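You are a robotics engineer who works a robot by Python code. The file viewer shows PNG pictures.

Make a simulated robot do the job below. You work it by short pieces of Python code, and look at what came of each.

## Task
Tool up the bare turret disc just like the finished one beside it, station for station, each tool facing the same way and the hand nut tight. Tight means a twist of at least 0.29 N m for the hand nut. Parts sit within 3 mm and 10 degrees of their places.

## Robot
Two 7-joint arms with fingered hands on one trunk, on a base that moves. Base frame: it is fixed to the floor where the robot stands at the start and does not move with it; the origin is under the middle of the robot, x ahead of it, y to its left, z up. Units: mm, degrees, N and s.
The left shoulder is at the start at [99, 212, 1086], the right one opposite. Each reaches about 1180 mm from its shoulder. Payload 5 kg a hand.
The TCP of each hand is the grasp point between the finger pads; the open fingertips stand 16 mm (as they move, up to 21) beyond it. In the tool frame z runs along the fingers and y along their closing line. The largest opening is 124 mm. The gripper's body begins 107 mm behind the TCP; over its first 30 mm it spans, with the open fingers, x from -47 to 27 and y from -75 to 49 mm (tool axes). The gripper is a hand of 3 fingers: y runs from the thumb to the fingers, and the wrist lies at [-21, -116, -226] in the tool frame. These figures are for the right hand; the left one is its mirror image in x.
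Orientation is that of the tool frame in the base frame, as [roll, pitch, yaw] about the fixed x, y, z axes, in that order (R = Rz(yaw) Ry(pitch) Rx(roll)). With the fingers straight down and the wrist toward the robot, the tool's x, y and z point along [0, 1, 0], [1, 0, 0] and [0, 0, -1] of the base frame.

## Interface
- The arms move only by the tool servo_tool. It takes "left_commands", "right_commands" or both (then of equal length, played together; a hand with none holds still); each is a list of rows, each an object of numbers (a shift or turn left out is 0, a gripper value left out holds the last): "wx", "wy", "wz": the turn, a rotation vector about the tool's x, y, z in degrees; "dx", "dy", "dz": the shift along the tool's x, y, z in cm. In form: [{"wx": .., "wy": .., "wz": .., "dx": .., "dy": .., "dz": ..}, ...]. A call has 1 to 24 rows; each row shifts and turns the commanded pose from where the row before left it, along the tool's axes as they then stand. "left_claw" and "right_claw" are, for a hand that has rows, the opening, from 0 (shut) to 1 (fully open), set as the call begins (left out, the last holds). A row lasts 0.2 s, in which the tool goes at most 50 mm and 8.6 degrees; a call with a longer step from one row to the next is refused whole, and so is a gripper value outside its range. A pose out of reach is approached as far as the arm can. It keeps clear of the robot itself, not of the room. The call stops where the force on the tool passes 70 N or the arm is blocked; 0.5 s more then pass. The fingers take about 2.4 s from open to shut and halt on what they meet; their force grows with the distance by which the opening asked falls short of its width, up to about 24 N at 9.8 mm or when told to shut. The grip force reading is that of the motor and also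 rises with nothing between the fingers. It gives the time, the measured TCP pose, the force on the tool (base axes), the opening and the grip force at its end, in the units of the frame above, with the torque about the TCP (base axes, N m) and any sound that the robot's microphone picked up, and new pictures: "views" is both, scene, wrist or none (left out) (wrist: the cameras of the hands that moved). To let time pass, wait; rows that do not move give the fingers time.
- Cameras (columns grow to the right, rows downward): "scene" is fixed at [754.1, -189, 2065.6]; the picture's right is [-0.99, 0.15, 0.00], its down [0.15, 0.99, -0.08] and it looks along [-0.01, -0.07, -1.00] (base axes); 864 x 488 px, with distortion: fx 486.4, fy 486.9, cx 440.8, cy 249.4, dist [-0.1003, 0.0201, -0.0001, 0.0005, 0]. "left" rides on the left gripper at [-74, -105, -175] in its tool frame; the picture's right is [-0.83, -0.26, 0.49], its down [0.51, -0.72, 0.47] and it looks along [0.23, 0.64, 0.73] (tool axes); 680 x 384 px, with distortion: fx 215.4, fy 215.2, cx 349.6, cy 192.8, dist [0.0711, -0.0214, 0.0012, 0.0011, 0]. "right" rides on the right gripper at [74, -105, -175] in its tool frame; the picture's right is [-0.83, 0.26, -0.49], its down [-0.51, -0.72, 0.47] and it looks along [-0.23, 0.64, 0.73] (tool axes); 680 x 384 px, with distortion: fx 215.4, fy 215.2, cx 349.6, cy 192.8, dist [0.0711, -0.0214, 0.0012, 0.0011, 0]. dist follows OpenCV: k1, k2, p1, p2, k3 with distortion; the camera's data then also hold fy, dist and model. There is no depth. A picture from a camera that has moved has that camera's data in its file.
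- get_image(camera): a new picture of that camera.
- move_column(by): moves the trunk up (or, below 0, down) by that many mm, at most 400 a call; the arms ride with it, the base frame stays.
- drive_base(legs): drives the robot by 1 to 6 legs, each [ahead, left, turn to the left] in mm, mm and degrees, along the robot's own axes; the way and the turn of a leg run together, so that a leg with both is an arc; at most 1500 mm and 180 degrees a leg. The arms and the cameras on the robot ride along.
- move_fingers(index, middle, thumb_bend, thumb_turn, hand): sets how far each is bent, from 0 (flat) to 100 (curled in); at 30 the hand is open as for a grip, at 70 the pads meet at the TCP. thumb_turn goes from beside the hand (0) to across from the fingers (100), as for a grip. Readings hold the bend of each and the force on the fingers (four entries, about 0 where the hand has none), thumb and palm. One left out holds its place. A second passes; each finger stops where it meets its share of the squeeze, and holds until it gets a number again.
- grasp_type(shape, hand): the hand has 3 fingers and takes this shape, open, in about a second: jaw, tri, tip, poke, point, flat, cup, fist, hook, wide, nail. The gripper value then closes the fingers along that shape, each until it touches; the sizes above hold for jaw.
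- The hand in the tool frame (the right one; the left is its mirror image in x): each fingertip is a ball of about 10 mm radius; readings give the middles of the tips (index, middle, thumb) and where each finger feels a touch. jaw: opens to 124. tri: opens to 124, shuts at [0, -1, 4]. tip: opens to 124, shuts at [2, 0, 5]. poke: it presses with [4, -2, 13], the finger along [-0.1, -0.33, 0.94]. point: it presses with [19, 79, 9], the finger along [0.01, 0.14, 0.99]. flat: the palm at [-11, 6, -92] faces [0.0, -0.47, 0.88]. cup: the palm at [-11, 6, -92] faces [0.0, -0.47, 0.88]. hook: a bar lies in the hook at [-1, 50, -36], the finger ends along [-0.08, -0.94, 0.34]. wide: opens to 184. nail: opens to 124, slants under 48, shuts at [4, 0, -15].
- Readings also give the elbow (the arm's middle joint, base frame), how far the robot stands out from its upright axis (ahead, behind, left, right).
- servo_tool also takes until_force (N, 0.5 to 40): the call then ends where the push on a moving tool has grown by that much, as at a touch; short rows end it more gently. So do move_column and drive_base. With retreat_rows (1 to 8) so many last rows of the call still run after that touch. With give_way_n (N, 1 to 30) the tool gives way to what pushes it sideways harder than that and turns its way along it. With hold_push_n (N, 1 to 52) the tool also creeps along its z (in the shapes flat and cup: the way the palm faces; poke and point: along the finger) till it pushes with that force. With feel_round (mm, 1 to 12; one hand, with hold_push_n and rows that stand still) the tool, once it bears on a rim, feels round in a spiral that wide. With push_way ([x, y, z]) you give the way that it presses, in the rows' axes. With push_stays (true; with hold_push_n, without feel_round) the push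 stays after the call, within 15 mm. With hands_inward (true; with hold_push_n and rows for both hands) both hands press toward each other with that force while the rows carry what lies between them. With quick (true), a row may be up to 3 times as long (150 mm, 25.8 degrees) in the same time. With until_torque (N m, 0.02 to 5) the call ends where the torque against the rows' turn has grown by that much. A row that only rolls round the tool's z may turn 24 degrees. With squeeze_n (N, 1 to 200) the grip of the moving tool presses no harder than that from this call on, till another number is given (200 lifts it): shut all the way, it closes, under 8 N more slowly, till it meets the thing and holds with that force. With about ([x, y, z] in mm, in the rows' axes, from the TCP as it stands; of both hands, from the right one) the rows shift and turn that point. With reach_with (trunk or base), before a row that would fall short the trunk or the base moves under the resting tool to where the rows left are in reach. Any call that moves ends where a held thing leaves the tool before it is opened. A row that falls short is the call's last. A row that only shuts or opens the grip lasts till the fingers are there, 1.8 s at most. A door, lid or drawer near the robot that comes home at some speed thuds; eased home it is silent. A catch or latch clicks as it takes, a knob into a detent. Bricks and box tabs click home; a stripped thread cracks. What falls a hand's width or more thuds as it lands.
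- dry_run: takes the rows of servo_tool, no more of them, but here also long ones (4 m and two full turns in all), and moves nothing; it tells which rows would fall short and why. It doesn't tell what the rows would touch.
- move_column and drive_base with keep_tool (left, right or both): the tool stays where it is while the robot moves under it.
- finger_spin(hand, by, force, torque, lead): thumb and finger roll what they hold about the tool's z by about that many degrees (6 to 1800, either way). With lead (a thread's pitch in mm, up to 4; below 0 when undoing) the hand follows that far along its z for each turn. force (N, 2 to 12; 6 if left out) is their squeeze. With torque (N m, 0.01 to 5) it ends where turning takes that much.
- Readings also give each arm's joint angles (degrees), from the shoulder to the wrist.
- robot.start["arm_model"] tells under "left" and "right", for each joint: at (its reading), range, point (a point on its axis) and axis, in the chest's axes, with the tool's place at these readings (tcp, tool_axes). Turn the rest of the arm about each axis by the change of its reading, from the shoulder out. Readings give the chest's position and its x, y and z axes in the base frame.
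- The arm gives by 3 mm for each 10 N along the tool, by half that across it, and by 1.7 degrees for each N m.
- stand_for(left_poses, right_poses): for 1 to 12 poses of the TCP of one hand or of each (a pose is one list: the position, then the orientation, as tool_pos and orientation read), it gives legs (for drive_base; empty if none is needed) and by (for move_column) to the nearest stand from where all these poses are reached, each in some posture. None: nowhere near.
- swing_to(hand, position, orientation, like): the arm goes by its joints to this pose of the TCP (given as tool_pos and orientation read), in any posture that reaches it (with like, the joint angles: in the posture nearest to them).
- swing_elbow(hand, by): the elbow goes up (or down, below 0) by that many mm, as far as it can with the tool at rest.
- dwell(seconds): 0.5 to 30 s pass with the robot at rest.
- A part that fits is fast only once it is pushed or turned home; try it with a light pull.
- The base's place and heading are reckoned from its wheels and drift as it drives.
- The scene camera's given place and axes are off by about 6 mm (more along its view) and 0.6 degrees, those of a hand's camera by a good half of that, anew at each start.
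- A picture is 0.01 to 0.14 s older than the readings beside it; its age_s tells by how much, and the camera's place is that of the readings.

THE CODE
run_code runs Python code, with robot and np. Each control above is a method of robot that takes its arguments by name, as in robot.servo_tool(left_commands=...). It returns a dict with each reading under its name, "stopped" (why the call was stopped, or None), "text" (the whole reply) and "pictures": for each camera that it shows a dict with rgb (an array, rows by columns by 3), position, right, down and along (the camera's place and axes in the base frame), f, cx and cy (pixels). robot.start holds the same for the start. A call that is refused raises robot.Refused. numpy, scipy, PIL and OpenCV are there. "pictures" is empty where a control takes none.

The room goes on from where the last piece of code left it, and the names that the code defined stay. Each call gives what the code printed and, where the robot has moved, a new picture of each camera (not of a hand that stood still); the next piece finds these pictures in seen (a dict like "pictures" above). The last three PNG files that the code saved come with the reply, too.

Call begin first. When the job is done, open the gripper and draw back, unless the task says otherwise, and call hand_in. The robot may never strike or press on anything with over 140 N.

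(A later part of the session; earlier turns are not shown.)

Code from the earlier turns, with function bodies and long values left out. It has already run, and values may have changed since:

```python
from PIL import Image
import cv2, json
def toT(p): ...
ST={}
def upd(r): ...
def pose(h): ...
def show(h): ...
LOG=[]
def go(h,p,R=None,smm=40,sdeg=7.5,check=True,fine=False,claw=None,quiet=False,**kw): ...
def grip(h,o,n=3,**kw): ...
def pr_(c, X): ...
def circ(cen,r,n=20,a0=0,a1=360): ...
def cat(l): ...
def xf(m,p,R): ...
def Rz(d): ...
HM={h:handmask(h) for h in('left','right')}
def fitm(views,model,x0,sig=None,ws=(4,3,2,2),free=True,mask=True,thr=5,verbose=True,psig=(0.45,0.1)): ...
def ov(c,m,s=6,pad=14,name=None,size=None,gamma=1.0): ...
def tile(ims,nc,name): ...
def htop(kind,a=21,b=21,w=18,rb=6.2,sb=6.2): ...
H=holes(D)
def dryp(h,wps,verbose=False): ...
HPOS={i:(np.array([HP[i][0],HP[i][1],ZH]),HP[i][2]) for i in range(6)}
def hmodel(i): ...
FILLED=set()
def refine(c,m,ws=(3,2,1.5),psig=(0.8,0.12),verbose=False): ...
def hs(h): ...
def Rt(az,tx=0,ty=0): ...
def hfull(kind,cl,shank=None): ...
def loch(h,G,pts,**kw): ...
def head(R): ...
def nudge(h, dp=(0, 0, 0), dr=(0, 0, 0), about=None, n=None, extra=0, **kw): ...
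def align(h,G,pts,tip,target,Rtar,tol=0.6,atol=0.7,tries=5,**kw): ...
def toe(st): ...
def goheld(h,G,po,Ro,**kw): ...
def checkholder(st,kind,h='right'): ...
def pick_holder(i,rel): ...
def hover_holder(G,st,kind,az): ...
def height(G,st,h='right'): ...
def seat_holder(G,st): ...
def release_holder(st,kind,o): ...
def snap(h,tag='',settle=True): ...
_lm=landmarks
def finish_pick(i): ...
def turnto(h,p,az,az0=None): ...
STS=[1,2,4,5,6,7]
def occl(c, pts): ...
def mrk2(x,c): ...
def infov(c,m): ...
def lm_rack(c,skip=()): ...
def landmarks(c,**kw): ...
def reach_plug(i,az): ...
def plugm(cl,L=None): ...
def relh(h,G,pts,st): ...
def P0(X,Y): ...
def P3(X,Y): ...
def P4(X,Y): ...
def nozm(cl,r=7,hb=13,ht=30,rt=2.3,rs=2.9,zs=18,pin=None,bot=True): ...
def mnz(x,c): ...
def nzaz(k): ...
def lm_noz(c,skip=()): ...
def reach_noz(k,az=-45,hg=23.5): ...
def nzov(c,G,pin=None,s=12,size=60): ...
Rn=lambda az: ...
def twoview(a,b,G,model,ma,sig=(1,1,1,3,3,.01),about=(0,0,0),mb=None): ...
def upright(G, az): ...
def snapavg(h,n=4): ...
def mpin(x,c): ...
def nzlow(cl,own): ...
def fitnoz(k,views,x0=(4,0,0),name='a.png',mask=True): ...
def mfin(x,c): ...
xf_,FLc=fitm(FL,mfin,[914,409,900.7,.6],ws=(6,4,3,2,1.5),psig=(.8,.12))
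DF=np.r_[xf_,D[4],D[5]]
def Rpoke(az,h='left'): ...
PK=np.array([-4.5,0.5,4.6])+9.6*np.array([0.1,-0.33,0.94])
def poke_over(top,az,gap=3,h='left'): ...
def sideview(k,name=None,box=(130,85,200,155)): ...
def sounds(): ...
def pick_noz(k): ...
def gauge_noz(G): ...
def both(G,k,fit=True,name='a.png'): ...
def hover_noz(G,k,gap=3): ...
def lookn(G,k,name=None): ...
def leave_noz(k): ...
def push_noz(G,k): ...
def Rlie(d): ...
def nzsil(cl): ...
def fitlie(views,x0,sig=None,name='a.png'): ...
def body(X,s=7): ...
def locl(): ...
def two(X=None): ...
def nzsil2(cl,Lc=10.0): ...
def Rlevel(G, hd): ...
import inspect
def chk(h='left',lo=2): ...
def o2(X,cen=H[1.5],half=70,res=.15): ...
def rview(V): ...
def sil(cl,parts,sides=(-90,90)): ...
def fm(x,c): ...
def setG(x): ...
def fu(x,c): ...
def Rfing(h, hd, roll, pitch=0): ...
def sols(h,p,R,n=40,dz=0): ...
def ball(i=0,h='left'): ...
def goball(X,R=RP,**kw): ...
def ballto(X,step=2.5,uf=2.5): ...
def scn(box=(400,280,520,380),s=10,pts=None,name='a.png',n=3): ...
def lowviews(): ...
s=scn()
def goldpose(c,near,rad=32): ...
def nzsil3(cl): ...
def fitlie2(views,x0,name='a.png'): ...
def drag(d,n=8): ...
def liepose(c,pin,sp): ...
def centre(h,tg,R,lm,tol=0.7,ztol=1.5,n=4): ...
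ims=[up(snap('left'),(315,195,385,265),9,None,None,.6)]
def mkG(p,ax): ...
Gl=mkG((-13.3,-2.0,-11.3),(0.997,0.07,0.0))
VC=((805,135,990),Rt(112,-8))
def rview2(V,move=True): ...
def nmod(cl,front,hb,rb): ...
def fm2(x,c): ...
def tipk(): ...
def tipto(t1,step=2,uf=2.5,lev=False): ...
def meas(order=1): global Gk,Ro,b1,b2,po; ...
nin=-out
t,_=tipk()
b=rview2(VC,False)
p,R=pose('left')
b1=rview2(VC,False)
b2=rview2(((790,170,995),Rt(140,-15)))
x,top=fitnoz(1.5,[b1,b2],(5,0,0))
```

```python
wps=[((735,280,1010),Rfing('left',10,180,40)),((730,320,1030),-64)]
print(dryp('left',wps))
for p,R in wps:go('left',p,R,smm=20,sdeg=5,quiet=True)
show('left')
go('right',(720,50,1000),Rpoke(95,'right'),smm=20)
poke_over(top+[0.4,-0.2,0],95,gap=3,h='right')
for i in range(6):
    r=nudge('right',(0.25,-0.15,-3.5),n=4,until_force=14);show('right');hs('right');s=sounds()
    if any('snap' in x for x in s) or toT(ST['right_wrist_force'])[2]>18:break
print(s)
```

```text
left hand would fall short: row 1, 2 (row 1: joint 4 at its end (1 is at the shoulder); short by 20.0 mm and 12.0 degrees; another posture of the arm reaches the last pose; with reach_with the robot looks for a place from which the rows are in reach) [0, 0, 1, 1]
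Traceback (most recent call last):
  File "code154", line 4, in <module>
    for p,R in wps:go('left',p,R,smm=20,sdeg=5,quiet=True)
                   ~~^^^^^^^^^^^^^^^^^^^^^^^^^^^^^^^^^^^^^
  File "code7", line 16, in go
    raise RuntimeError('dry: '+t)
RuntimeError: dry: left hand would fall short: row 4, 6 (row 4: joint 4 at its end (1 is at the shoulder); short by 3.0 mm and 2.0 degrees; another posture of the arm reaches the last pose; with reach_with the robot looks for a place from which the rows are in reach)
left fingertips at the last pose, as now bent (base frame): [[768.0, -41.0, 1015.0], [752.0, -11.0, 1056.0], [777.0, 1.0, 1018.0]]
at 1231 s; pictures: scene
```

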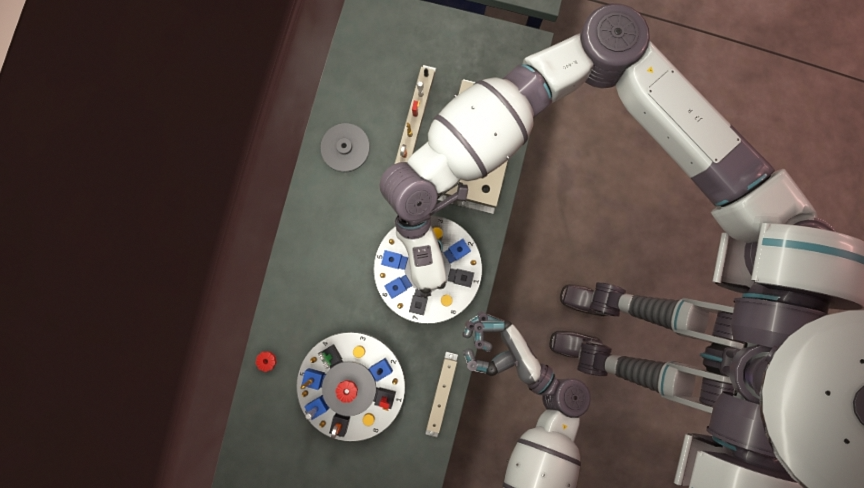

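```python
go('right',(800,-20,1030),Rpoke(95,'right'),smm=25)
wps=[((790,235,1035),Rlevel(Gl,15)),((810,250,1045),Rfing('left',12,180,45)),((790,270,1045),-64),((745,340,1045),-64)]
print(dryp('left',wps))
for p,R in wps:go('left',p,R,smm=20,sdeg=5,quiet=True)
show('left')
go('right',(715,45,990),Rpoke(95,'right'),smm=20)
poke_over(top+[0.4,-0.2,0],95,gap=3,h='right')
for i in range(6):
    r=nudge('right',(0.25,-0.15,-3.5),n=4,until_force=14);show('right');hs('right');s=sounds()
    if any('snap' in x for x in s) or toT(ST['right_wrist_force'])[2]>18:break
print(s)
```

```text
right p=[ 800.7  -19.6 1029.5] az=93.8 z=[-0.13  0.32 -0.94] F=[ 0.8 -0.   0.3] M=[ 0.02 -0.01  0.04] open=0.0 gf=0.0 elbow=[ 498. -455. 1236.] q=[103, 56, -86, 95, 138, -63, -69] t=1232.5 stop=None
every row is in reach
left p=[ 745.7  340.5 1046.2] az=-63.9 z=[ 0.01  0.   -1.  ] F=[-0.2  0.1  0. ] M=[ 0.    0.   -0.01] open=21.0 gf=0.1 elbow=[ 406.  758. 1368.] q=[136, 64, -120, 118, 107, -42, -21] t=1240.4 stop=None
right p=[712.   43.1 991.4] az=93.6 z=[-0.13  0.32 -0.94] F=[-0.3 -0.2 -0.8] M=[0.   0.   0.02] open=0.0 gf=0.0 elbow=[ 482. -464. 1226.] q=[101, 58, -90, 110, 133, -50, -62] t=1242.1 stop=None
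  err [-0.17 -1.86 -0.11] (112, 0.24)
  err [-0.56 -0.78 -0.08] (112, 0.24)
  err [ 0.62 -0.37 -0.1 ] (108, 0.23)
  err [ 0.45  0.57 -0.15] (109, 0.2)
  err [-0.62  0.32 -0.16] (106, 0.21)
right p=[708.4  44.9 951.1] az=94.0 z=[-0.12  0.32 -0.94] F=[-0.6 -0.6  0.1] M=[-0.01  0.02  0.01] open=0.0 gf=0.0 elbow=[ 483. -463. 1209.] q=[98, 58, -91, 109, 131, -48, -65] t=1249.4 stop=None
  fingers [0.0, 0.0, 0.1, 0.1, 0.0, 0.0] [[4.3, 1.0, 3.9], [-12.2, -3.6, -57.3], [7.9, -3.8, -50.0]] [[7.1, 12.1, 4.0], [-10.3, 12.0, 4.6], [-0.4, -13.1, 3.1]] | []
right p=[706.6  46.  947. ] az=94.0 z=[-0.12  0.32 -0.94] F=[-0.3 -0.2  1. ] M=[-0.    0.03  0.02] open=0.0 gf=0.1 elbow=[ 484. -462. 1208.] q=[98, 57, -91, 109, 131, -48, -65] t=1250.7 stop=None
  fingers [1.7, 0.1, 0.0, 0.0, 0.0, 0.0] [[4.3, 1.0, 3.9], [-12.2, -3.6, -57.3], [7.9, -3.8, -50.0]] [[3.0, -0.7, 12.1], None, None] | []
right p=[706.3  43.9 945.9] az=94.3 z=[-0.13  0.32 -0.94] F=[-0.9 -0.2  4.9] M=[ 0.03 -0.02 -0.01] open=0.0 gf=0.1 elbow=[ 484. -461. 1204.] q=[98, 57, -91, 109, 131, -48, -65] t=1252.0 stop=None
  fingers [4.3, 0.1, 0.1, 0.0, 0.0, 0.0] [[4.9, 1.8, 3.8], [-12.2, -3.6, -57.3], [7.9, -3.8, -50.0]] [[3.2, -1.7, 11.4], None, None] | []
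right p=[707.7  45.1 944. ] az=94.1 z=[-0.13  0.32 -0.94] F=[0.1 0.3 9.2] M=[-0.01  0.02 -0.01] open=0.0 gf=0.0 elbow=[ 483. -460. 1205.] q=[98, 57, -92, 108, 132, -48, -66] t=1253.5 stop=None
  fingers [9.2, 0.0, 0.1, 0.1, 0.0, 0.1] [[4.2, 1.3, 4.7], [-12.2, -3.6, -57.3], [7.9, -3.8, -50.0]] [[2.6, -1.7, 11.7], None, None] | []
right p=[707.4  44.6 941.1] az=94.1 z=[-0.13  0.32 -0.94] F=[0.9 0.1 7. ] M=[0.03 0.03 0.02] open=0.0 gf=0.1 elbow=[ 484. -465. 1205.] q=[98, 57, -92, 108, 132, -48, -66] t=1254.8 stop=None
  fingers [7.0, 0.0, 0.1, 0.1, 0.0, 0.1] [[4.8, -0.1, 3.3], [-12.2, -3.6, -57.3], [7.9, -3.8, -50.0]] [[3.9, -2.4, 9.7], None, None] | ['heard: snap']
['heard: snap']
at 1255 s; pictures: scene, right, left
```

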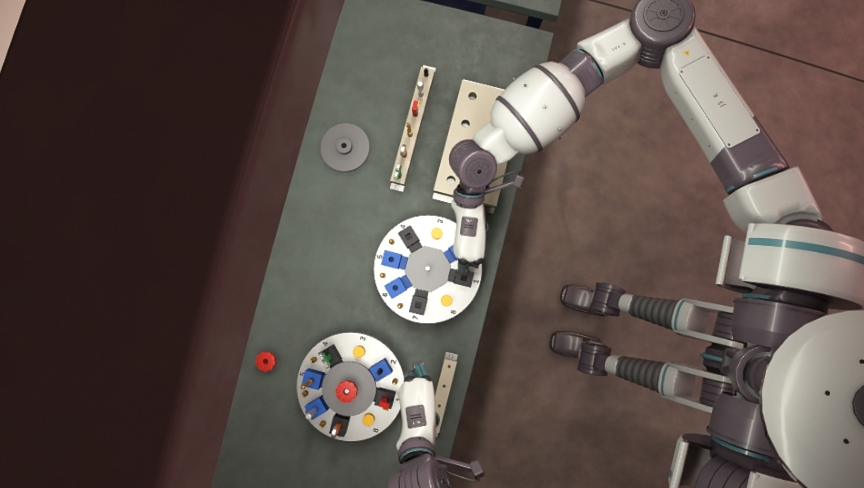

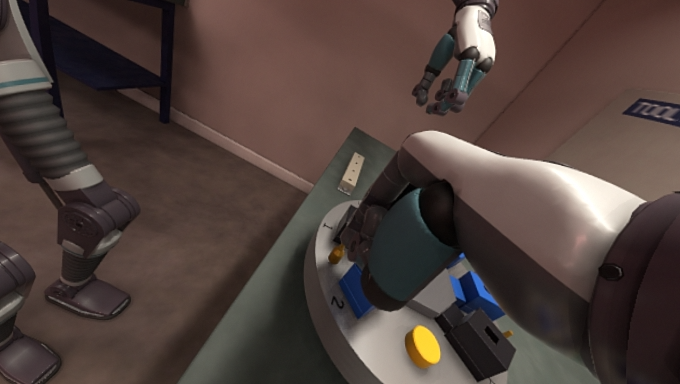

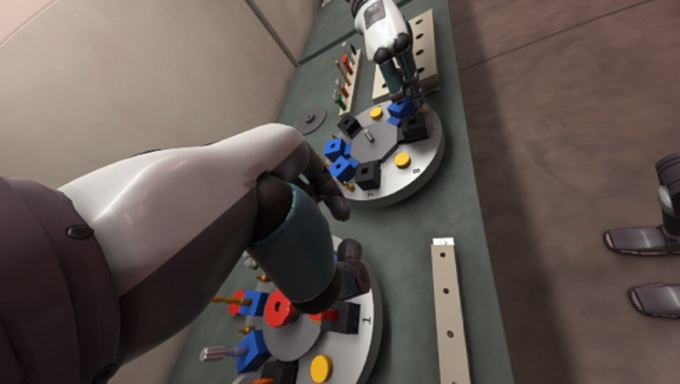

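```python
r=nudge('right',(0,0,-2),n=3,until_force=5);show('right');print(sounds())
nudge('right',(0,0,40),n=6);FILLED.add(1.5)
for k,az in((3,70),(8,110)):
    R=Rpoke(az,'right');pk=PK*[-1,1,1]
    go('right',H[k]+[0,0,85]-R@pk,R,smm=20,quiet=True)
    go('right',H[k]+[0,0,22]-R@pk,R,smm=10,quiet=True,until_force=4);print(ST['stopped'])
    r=nudge('right',(0,0,-14),n=10,until_force=2.5)
    c=snap('right');e=refine(c,landmarks(c));z0=(e['pose'][0]+e['pose'][1]@pk-H[k]);print(k,'touch at',z0.round(1),ST['right_touch'][0],toT(ST['right_wrist_force']).round(1))
    r=nudge('right',(0,0,-8),n=8,until_force=13);print('  ',toT(ST['right_wrist_force']).round(1),sounds())
    c=snap('right');e=refine(c,landmarks(c));z0=(e['pose'][0]+e['pose'][1]@pk-H[k]);print('   pressed',z0.round(1),ST['right_fingertips'][0])
    nudge('right',(0,0,12),n=3);p,_=pose('right');go('right',np.r_[p[:2],1000],R,smm=15,quiet=True)
```

```text
right p=[707.6  44.6 939.5] az=94.0 z=[-0.13  0.32 -0.94] F=[ 0.5 -0.2 10.3] M=[0.04 0.06 0.03] open=0.0 gf=0.1 elbow=[ 484. -459. 1206.] q=[97, 57, -92, 108, 132, -48, -66] t=1255.7 stop=None
[]
None
3 touch at [-0.1 -0.4 11.9] [2.4, 4.3, 14.0] [-0.2  0.1  4.1]
   [1.4 0.2 2.7] ["stopped in row 8 (right hand): the force on the tool changed by as much as was asked; the commanded pose now lies on the row's line, as far along as the tool got"]
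   pressed [ 0.1 -0.6 11.9] [4.0, 1.4, 3.7]
None
8 touch at [-0.2 -1.3 11.1] [4.6, -1.9, 12.3] [ 0.1  0.3 -0.4]
   [0.2 0.9 2.5] ["stopped in row 8 (right hand): the force on the tool changed by as much as was asked; the commanded pose now lies on the row's line, as far along as the tool got"]
   pressed [ 0.2 -1.3 10.4] [4.9, 1.1, 4.1]
at 1283 s; pictures: scene, right
```

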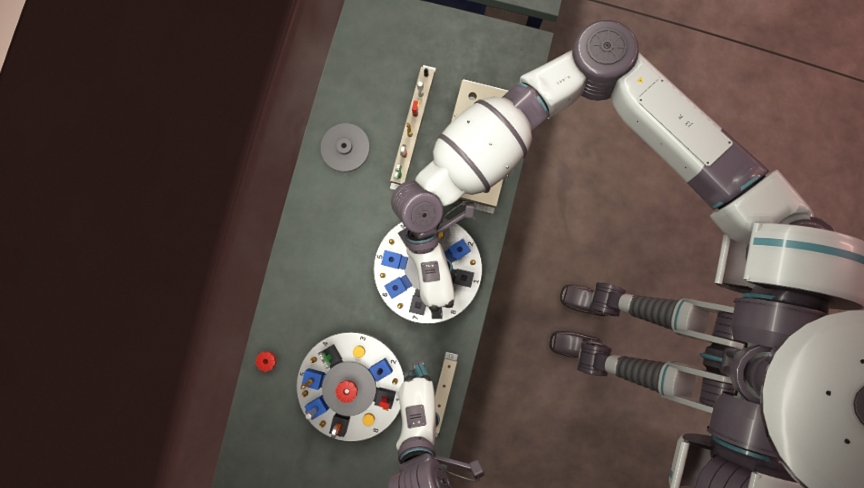

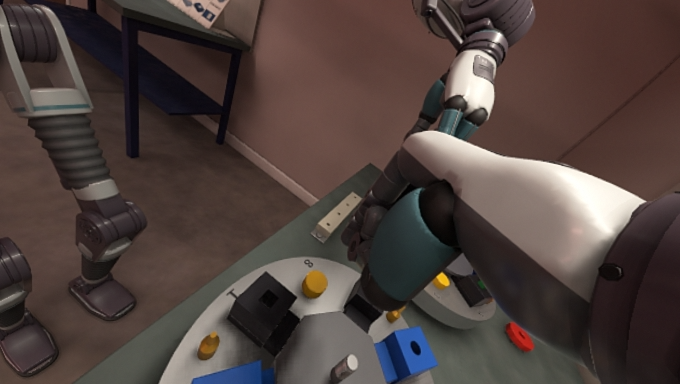

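```python
go('left',(720,400,1060),-64,smm=25,quiet=True)
go('right',(800,120,1020),Rt(112,-8),smm=20,quiet=True)
upd(robot.grasp_type(shape='tri',hand='right'));grip('right',0.25,n=8)
def rv(p,R,h='right',n=3):
    go(h,p,R,smm=25,quiet=True);b=snapavg(h,n);return refine(b,landmarks(b),verbose=True)
W=[rv((805,135,990),Rt(112,-8)),rv((790,170,995),Rt(140,-15)),rv((990,190,990),Rt(125,-20)),rv((1000,150,985),Rt(80,-10)),rv((940,60,990),Rt(40,-20))]
ims=[]
for k in(1.5,4.5,5.5,6.5):
    vs=[]
    for c in W:
        uv=pr_(c,np.array([H[k]+[0,0,30],H[k]]))
        if (uv>12).all() and (uv<[668,372]).all() and not any(HM['right'][int(v),int(u)] for u,v in uv) and occl(c,np.array([H[k]+[0,0,20.]]))[0]:vs.append(c)
    x,top=fitnoz(k,vs,(0,0,0),name='t.png');print(k,len(vs),x.round(1))
    ims.append(cv2.resize(np.array(Image.open('t.png')),None,fx=.6,fy=.6))
tile(ims,1,'a.png');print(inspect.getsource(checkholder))
```

```text
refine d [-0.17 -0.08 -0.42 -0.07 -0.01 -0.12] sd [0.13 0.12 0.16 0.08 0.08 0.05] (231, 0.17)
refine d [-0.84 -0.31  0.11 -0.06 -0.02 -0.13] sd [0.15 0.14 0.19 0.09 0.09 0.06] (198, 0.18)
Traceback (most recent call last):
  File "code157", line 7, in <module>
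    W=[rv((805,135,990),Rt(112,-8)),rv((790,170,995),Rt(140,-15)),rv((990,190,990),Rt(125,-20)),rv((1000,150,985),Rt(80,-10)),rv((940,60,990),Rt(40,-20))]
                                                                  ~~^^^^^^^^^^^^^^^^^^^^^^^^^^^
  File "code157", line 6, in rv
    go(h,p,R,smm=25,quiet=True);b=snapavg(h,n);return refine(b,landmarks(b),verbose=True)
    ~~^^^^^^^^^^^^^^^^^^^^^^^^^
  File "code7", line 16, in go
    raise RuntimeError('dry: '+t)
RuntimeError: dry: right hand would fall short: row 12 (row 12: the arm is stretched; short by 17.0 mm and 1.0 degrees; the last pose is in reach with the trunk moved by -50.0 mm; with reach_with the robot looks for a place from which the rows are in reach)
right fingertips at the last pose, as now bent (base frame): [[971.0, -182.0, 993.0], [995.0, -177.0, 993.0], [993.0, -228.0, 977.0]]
at 1294 s; pictures: scene, right, left
```

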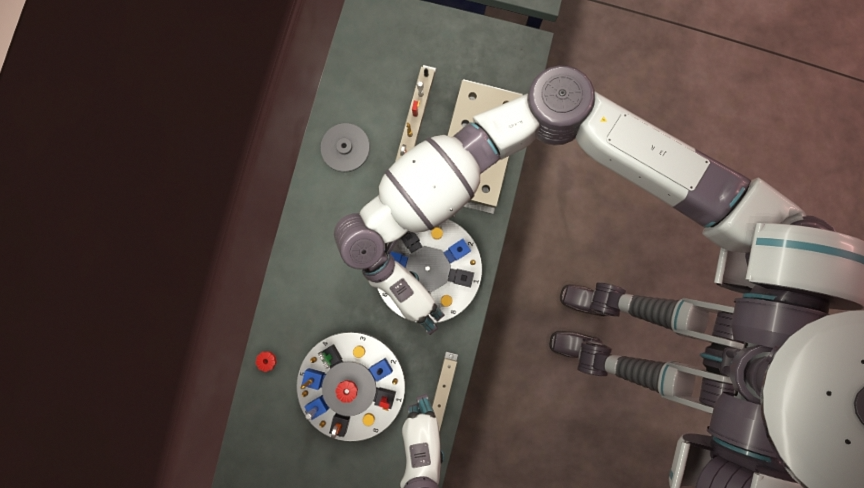

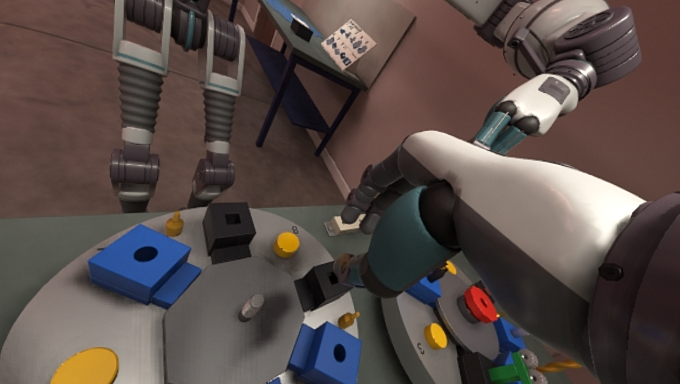

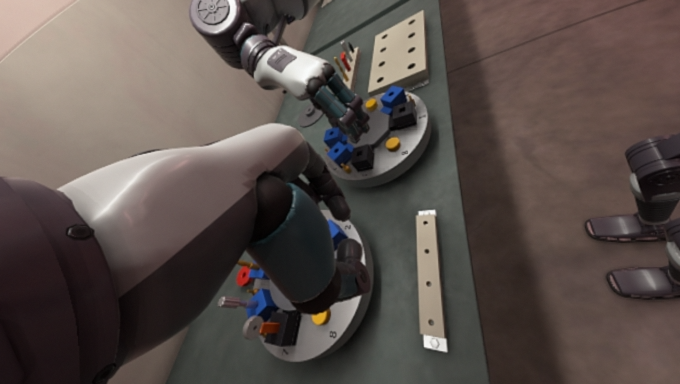

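```python
ids=sorted(LOG)[-2:];W=[refine(LOG[i],landmarks(LOG[i])) for i in ids]
W+=[rv((950,200,990),Rt(110,-15)),rv((1000,130,975),Rt(85,-15)),rv((940,40,985),Rt(50,-20))]
ims=[]
for k in(1.5,4.5,5.5,6.5):
    vs=[]
    for c in W:
        uv=pr_(c,np.array([H[k]+[0,0,30],H[k]]))
        if (uv>12).all() and (uv<[668,372]).all() and not any(HM['right'][int(v),int(u)] for u,v in uv) and occl(c,np.array([H[k]+[0,0,20.]]))[0]:vs.append(c)
    x,top=fitnoz(k,vs,(0,0,0),name='t.png');print(k,len(vs),x.round(1))
    ims.append(cv2.resize(np.array(Image.open('t.png')),None,fx=.6,fy=.6))
tile(ims,1,'a.png');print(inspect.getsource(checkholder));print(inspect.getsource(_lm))
```

```text
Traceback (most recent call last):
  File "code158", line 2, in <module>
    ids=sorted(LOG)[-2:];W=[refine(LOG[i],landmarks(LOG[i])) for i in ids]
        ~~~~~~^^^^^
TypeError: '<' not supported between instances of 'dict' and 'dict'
at 1294 s; pictures: none, as the robot has not moved
```

```python
W=[refine(c,landmarks(c)) for c in LOG[-2:]]
W+=[rv((950,200,990),Rt(110,-15)),rv((1000,130,975),Rt(85,-15)),rv((940,40,985),Rt(50,-20))]
ims=[]
for k in(1.5,4.5,5.5,6.5):
    vs=[]
    for c in W:
        uv=pr_(c,np.array([H[k]+[0,0,30],H[k]]))
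        if (uv>12).all() and (uv<[668,372]).all() and not any(HM['right'][int(v),int(u)] for u,v in uv) and occl(c,np.array([H[k]+[0,0,20.]]))[0]:vs.append(c)
    x,top=fitnoz(k,vs,(0,0,0),name='t.png');print(k,len(vs),x.round(1))
    ims.append(cv2.resize(np.array(Image.open('t.png')),None,fx=.6,fy=.6))
tile(ims,1,'a.png')
```

```text
refine d [-0.42  0.47 -0.05 -0.07  0.12  0.02] sd [0.11 0.12 0.25 0.08 0.07 0.04] (245, 0.18)
refine d [-1.39  1.24 -0.45  0.02  0.09  0.  ] sd [0.09 0.13 0.24 0.08 0.07 0.05] (236, 0.17)
refine d [-0.58  0.84 -0.63 -0.1   0.19  0.02] sd [0.14 0.12 0.22 0.07 0.08 0.05] (279, 0.21)
fit [ 0.22 -0.29  0.48] sd [0.42 0.62 0.36] n 59 med|r| 0.32
1.5 3 [ 0.2 -0.3  0.5]
fit [ 0.18  0.29 -0.04] sd [0.45 0.32 0.38] n 45 med|r| 0.13
4.5 2 [ 0.2  0.3 -0. ]
fit [-0.24  0.23  0.05] sd [0.44 0.31 0.58] n 69 med|r| 0.15
5.5 3 [-0.2  0.2  0. ]
fit [0.25 2.01 2.39] sd [0.32 0.29 0.69] n 73 med|r| 0.18
6.5 3 [0.2 2.  2.4]
at 1302 s; pictures: scene, right, t.png, a.png
```

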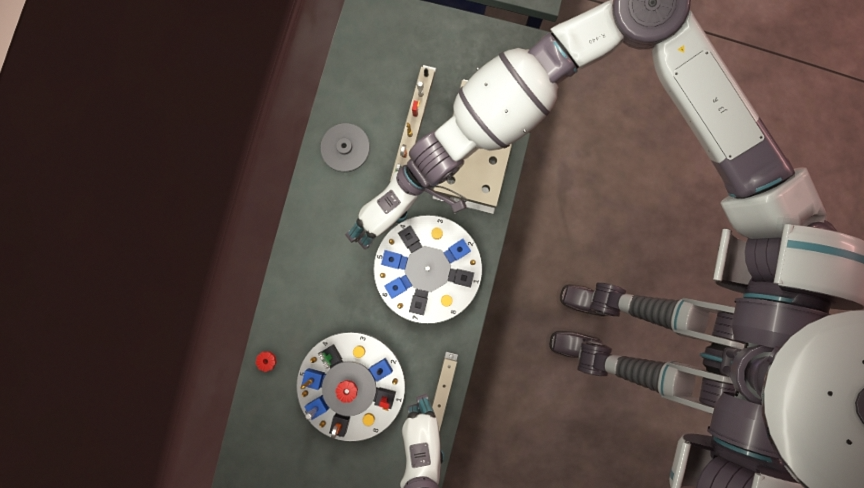

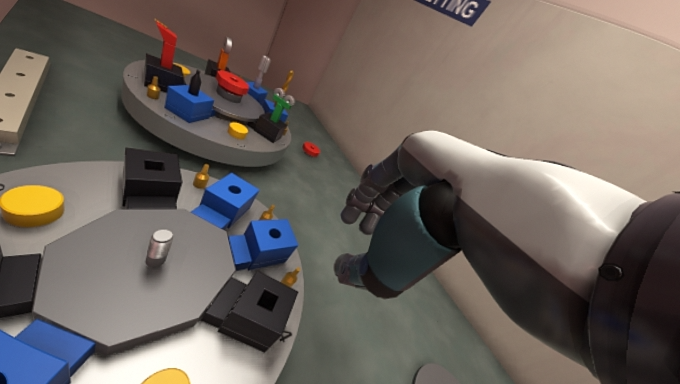

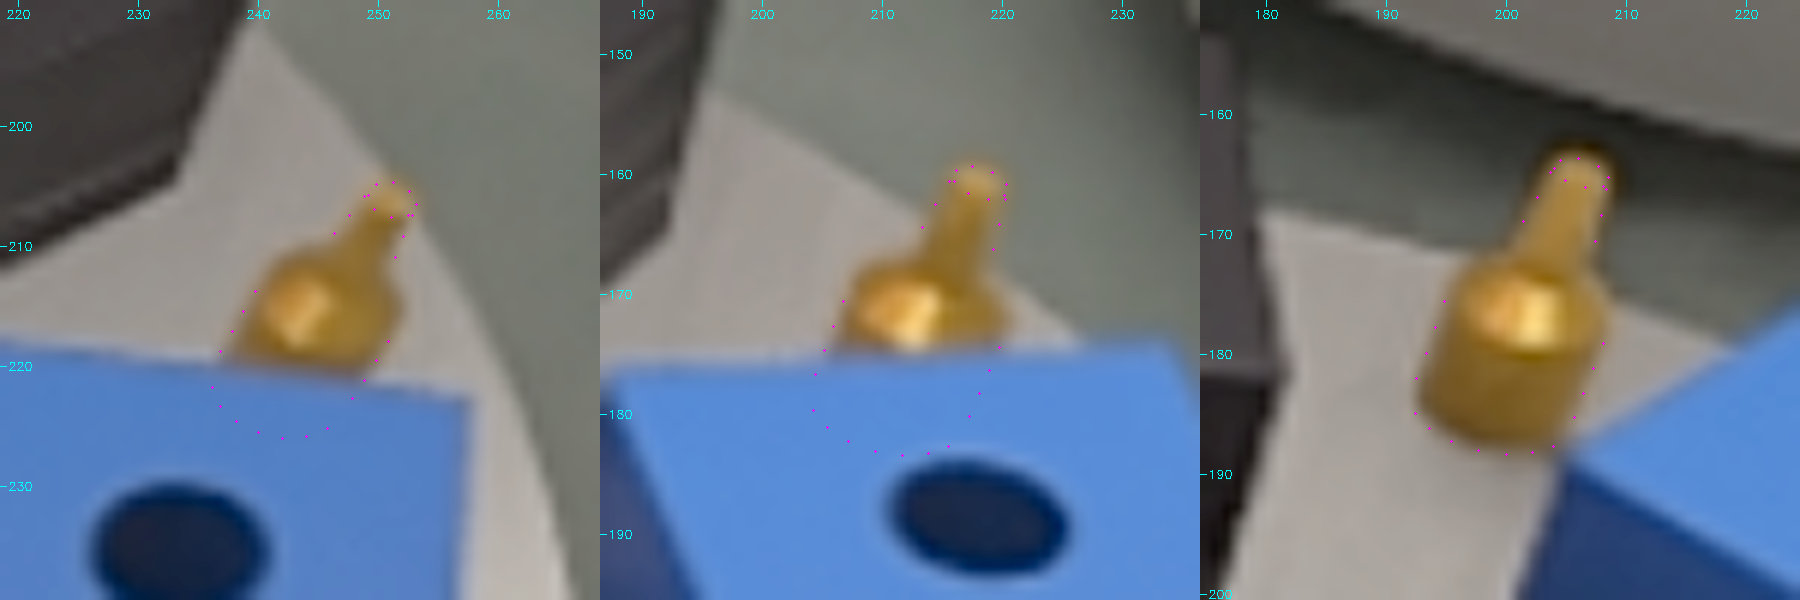

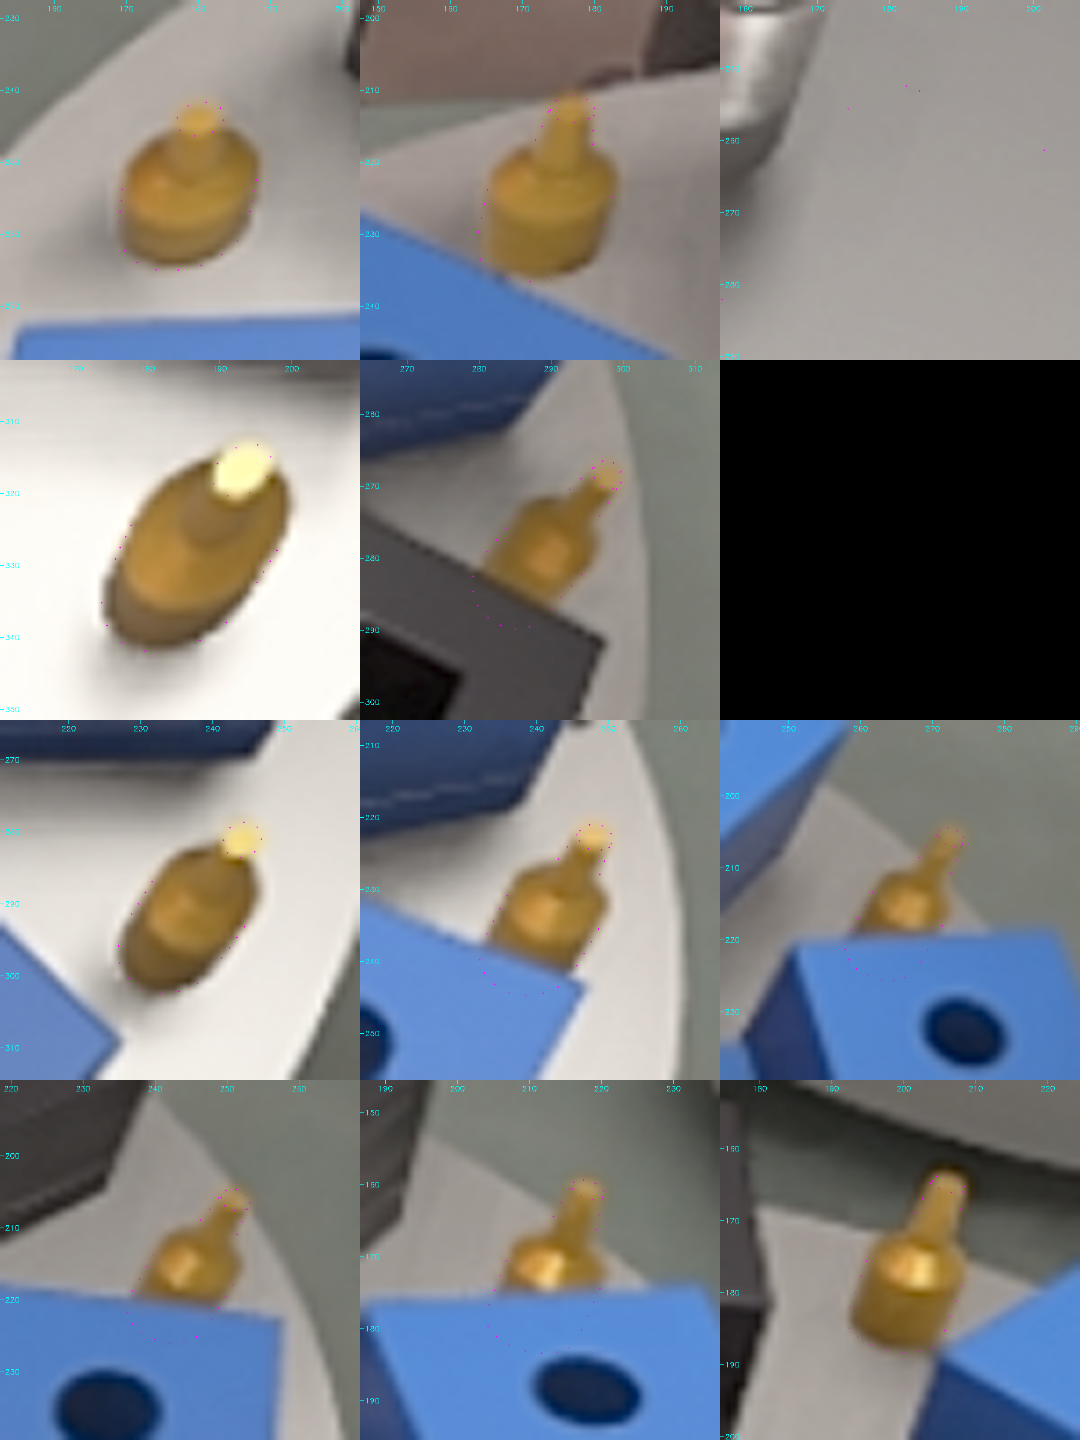

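```python
KIND={1:'black',2:'blue',4:'black',5:'blue',6:'blue',7:'black'}
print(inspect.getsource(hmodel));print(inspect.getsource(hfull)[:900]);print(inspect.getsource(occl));print({k:(np.round(v[0],1) if v[0] is not None else None,round(v[1],1)) for k,v in HPOS.items() if str(k).startswith('s')})
for st in KIND:
    p0,t0=HPOS['s%d'%st];m0=hmodel('s%d'%st)
    vs=[c for c in W if len(infov(c,xf(m0,p0,Rz(t0)))[0])==len(m0[0])]
    x,_=fitm(vs,lambda x,c:xf(m0,H[st]+[0,0,33.8]+x[:3],Rz(toe(st)+x[3])),[0,0,0,0],sig=[3,3,3,5],free=False,verbose=False);print(st,len(vs),x.round(2))
CP=np.array([1093.5,-160.4,858.7])
def tv(p,R,h='right',n=3):
    go(h,p,R,smm=25,quiet=True);return snapavg(h,n)
go('right',(1000,-60,1040),Rt(50,-10),smm=25,quiet=True)
C1=tv((1090,-130,1020),Rt(0,0));C2=tv((1140,-60,960),Rt(70,0));C3=tv((1120,-230,940),Rt(-10,-20))
tile([ov(c,circ(CP,62,12),5,size=150,gamma=.7) for c in(C1,C2,C3)],2,'a.png');show('right')
```

```text
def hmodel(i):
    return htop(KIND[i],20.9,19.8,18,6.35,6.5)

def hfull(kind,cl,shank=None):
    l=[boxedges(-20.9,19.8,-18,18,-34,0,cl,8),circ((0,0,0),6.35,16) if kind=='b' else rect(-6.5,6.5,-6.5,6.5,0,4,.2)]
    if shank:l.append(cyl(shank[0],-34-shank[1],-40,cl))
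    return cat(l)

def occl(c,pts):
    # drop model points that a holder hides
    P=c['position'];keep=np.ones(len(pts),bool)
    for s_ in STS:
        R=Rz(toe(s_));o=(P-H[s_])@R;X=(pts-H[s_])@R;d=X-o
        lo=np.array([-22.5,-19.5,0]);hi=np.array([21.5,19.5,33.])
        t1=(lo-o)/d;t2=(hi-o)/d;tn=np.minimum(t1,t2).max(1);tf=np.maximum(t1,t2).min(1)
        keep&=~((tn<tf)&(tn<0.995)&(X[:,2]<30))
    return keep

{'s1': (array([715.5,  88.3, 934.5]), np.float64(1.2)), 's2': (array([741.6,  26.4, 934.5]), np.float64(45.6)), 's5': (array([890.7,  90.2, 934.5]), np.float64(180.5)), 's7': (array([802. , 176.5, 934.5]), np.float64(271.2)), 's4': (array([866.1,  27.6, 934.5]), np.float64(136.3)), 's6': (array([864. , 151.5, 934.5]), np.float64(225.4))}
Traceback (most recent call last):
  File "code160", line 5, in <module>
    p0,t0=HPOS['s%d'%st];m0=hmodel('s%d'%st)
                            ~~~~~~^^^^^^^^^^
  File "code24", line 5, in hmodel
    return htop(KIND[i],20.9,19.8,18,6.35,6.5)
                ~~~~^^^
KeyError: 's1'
at 1302 s; pictures: none, as the robot has not moved
```

```python
KIND={'s1':'k','s2':'b','s4':'k','s5':'b','s6':'b','s7':'k'}
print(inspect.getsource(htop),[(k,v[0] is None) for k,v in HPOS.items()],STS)
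for st in STS:
    p0,t0=HPOS['s%d'%st];m0=hmodel('s%d'%st)
    vs=[c for c in W if len(infov(c,xf(m0,p0,Rz(t0)))[0])==len(m0[0])]
    x,_=fitm(vs,lambda x,c:xf(m0,H[st]+[0,0,33.8]+x[:3],Rz(toe(st)+x[3])),[0,0,0,0],sig=[3,3,3,5],free=False,verbose=False);print(st,len(vs),x.round(2))
CP=np.array([1093.5,-160.4,858.7])
def tv(p,R,h='right',n=3):
    go(h,p,R,smm=25,quiet=True);return snapavg(h,n)
go('right',(1000,-60,1040),Rt(50,-10),smm=25,quiet=True)
C1=tv((1080,-260,1010),Rt(-10,0));C2=tv((1120,-60,960),Rt(70,0));C3=tv((1110,-150,950),Rt(40,-15))
tile([ov(c,circ(CP,62,12),5,size=150,gamma=.7) for c in(C1,C2,C3)],2,'a.png');show('right')
```

```text
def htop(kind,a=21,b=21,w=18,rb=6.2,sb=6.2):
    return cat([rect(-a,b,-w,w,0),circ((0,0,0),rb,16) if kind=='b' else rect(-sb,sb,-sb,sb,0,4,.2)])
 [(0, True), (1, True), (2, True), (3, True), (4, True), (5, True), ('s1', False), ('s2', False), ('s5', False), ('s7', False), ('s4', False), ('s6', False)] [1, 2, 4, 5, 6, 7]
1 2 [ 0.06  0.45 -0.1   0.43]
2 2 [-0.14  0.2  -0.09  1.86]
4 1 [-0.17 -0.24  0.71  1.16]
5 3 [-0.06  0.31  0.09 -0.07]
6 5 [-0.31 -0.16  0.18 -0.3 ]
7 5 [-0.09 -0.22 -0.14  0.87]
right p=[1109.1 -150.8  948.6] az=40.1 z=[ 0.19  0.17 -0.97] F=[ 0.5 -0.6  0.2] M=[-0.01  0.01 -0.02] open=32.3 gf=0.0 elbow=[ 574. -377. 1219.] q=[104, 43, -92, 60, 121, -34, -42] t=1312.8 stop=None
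at 1313 s; pictures: scene, right, a.png
```

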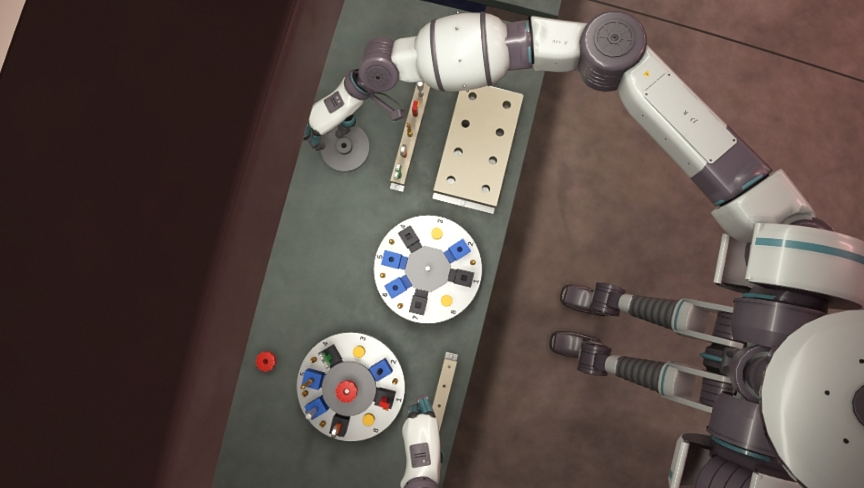

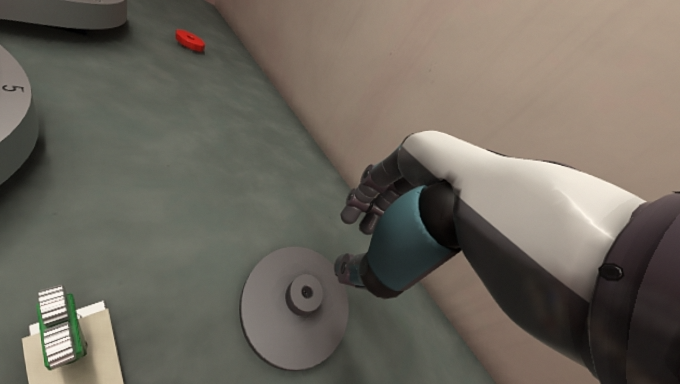

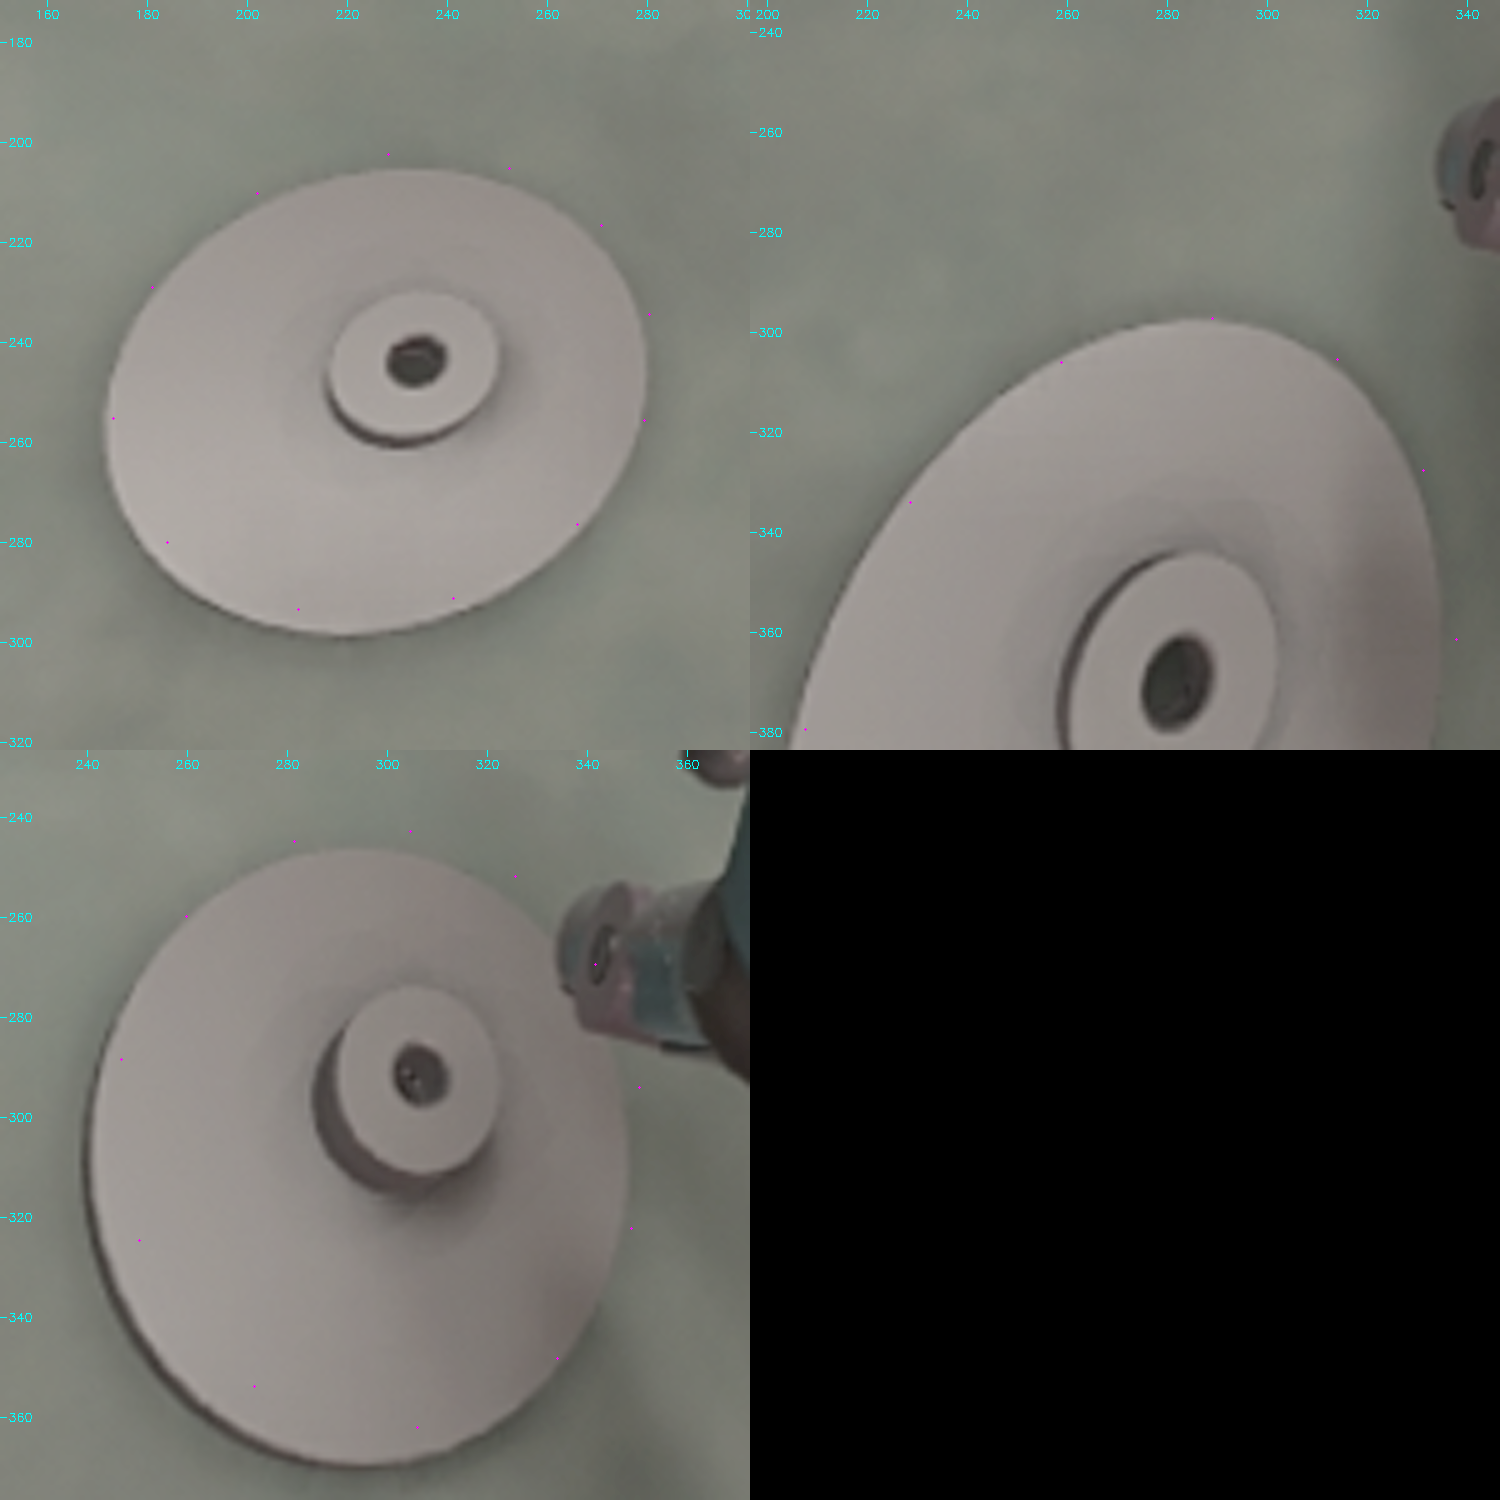

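```python
HPOS['s2']=(HPOS['s2'][0],toe(2)+1.6)
def mplate(cl,zp,rp,zh,rh,ro,hubbase=True):
    an=np.degrees(np.arctan2(cl[1],cl[0]));l=[circ((0,0,zp),rp,48),circ((0,0,zh),rh,20),circ((0,0,zh),ro,12)]
    if hubbase and np.hypot(cl[0],cl[1])>0.3*cl[2]:l+=[circ((0,0,zp),rh,6,an-45,an+60),circ((0,0,0),rp,10,an-40,an+50)]
    return cat(l)
def fp(x,c):
    p=np.r_[x[:2],840.7];return xf(mplate(c['position']-p,*x[2:]),p,np.eye(3))
xp,cs=fitm([C1,C2,C3],fp,[1093.5,-160.4,5,63,18,18,6],ws=(3,2,1.5),thr=4)
tile([ov(c,fp(xp,c),5,size=150,gamma=.7) for c in cs],2,'a.png')
def ff(x,c):
    p=np.r_[DF[:2],0];return xf(cat([circ((0,0,x[0]),xp[3],60)]),p,np.eye(3))
x,_=fitm(FLc,ff,[920],free=False,ws=(3,2,1.5))
tile([ov(c,cat([ff(x,c),circ((DF[0],DF[1],x[0]),xp[5],12)]),5,size=130,gamma=.7) for c in FLc+[refine(LOG[68],landmarks(LOG[68])) if False else LOG[68],LOG[103],LOG[149]]][:6],3,'b.png')
```

```text
fit [1095.07 -160.97    1.29   64.5    15.3    19.9     7.1 ] sd [0.4  0.3  0.71 0.19 0.69 0.11 0.12] n 220 med|r| 0.16
fit [921.14] sd [0.19] n 278 med|r| 0.38
at 1313 s; pictures: a.png, b.png
```

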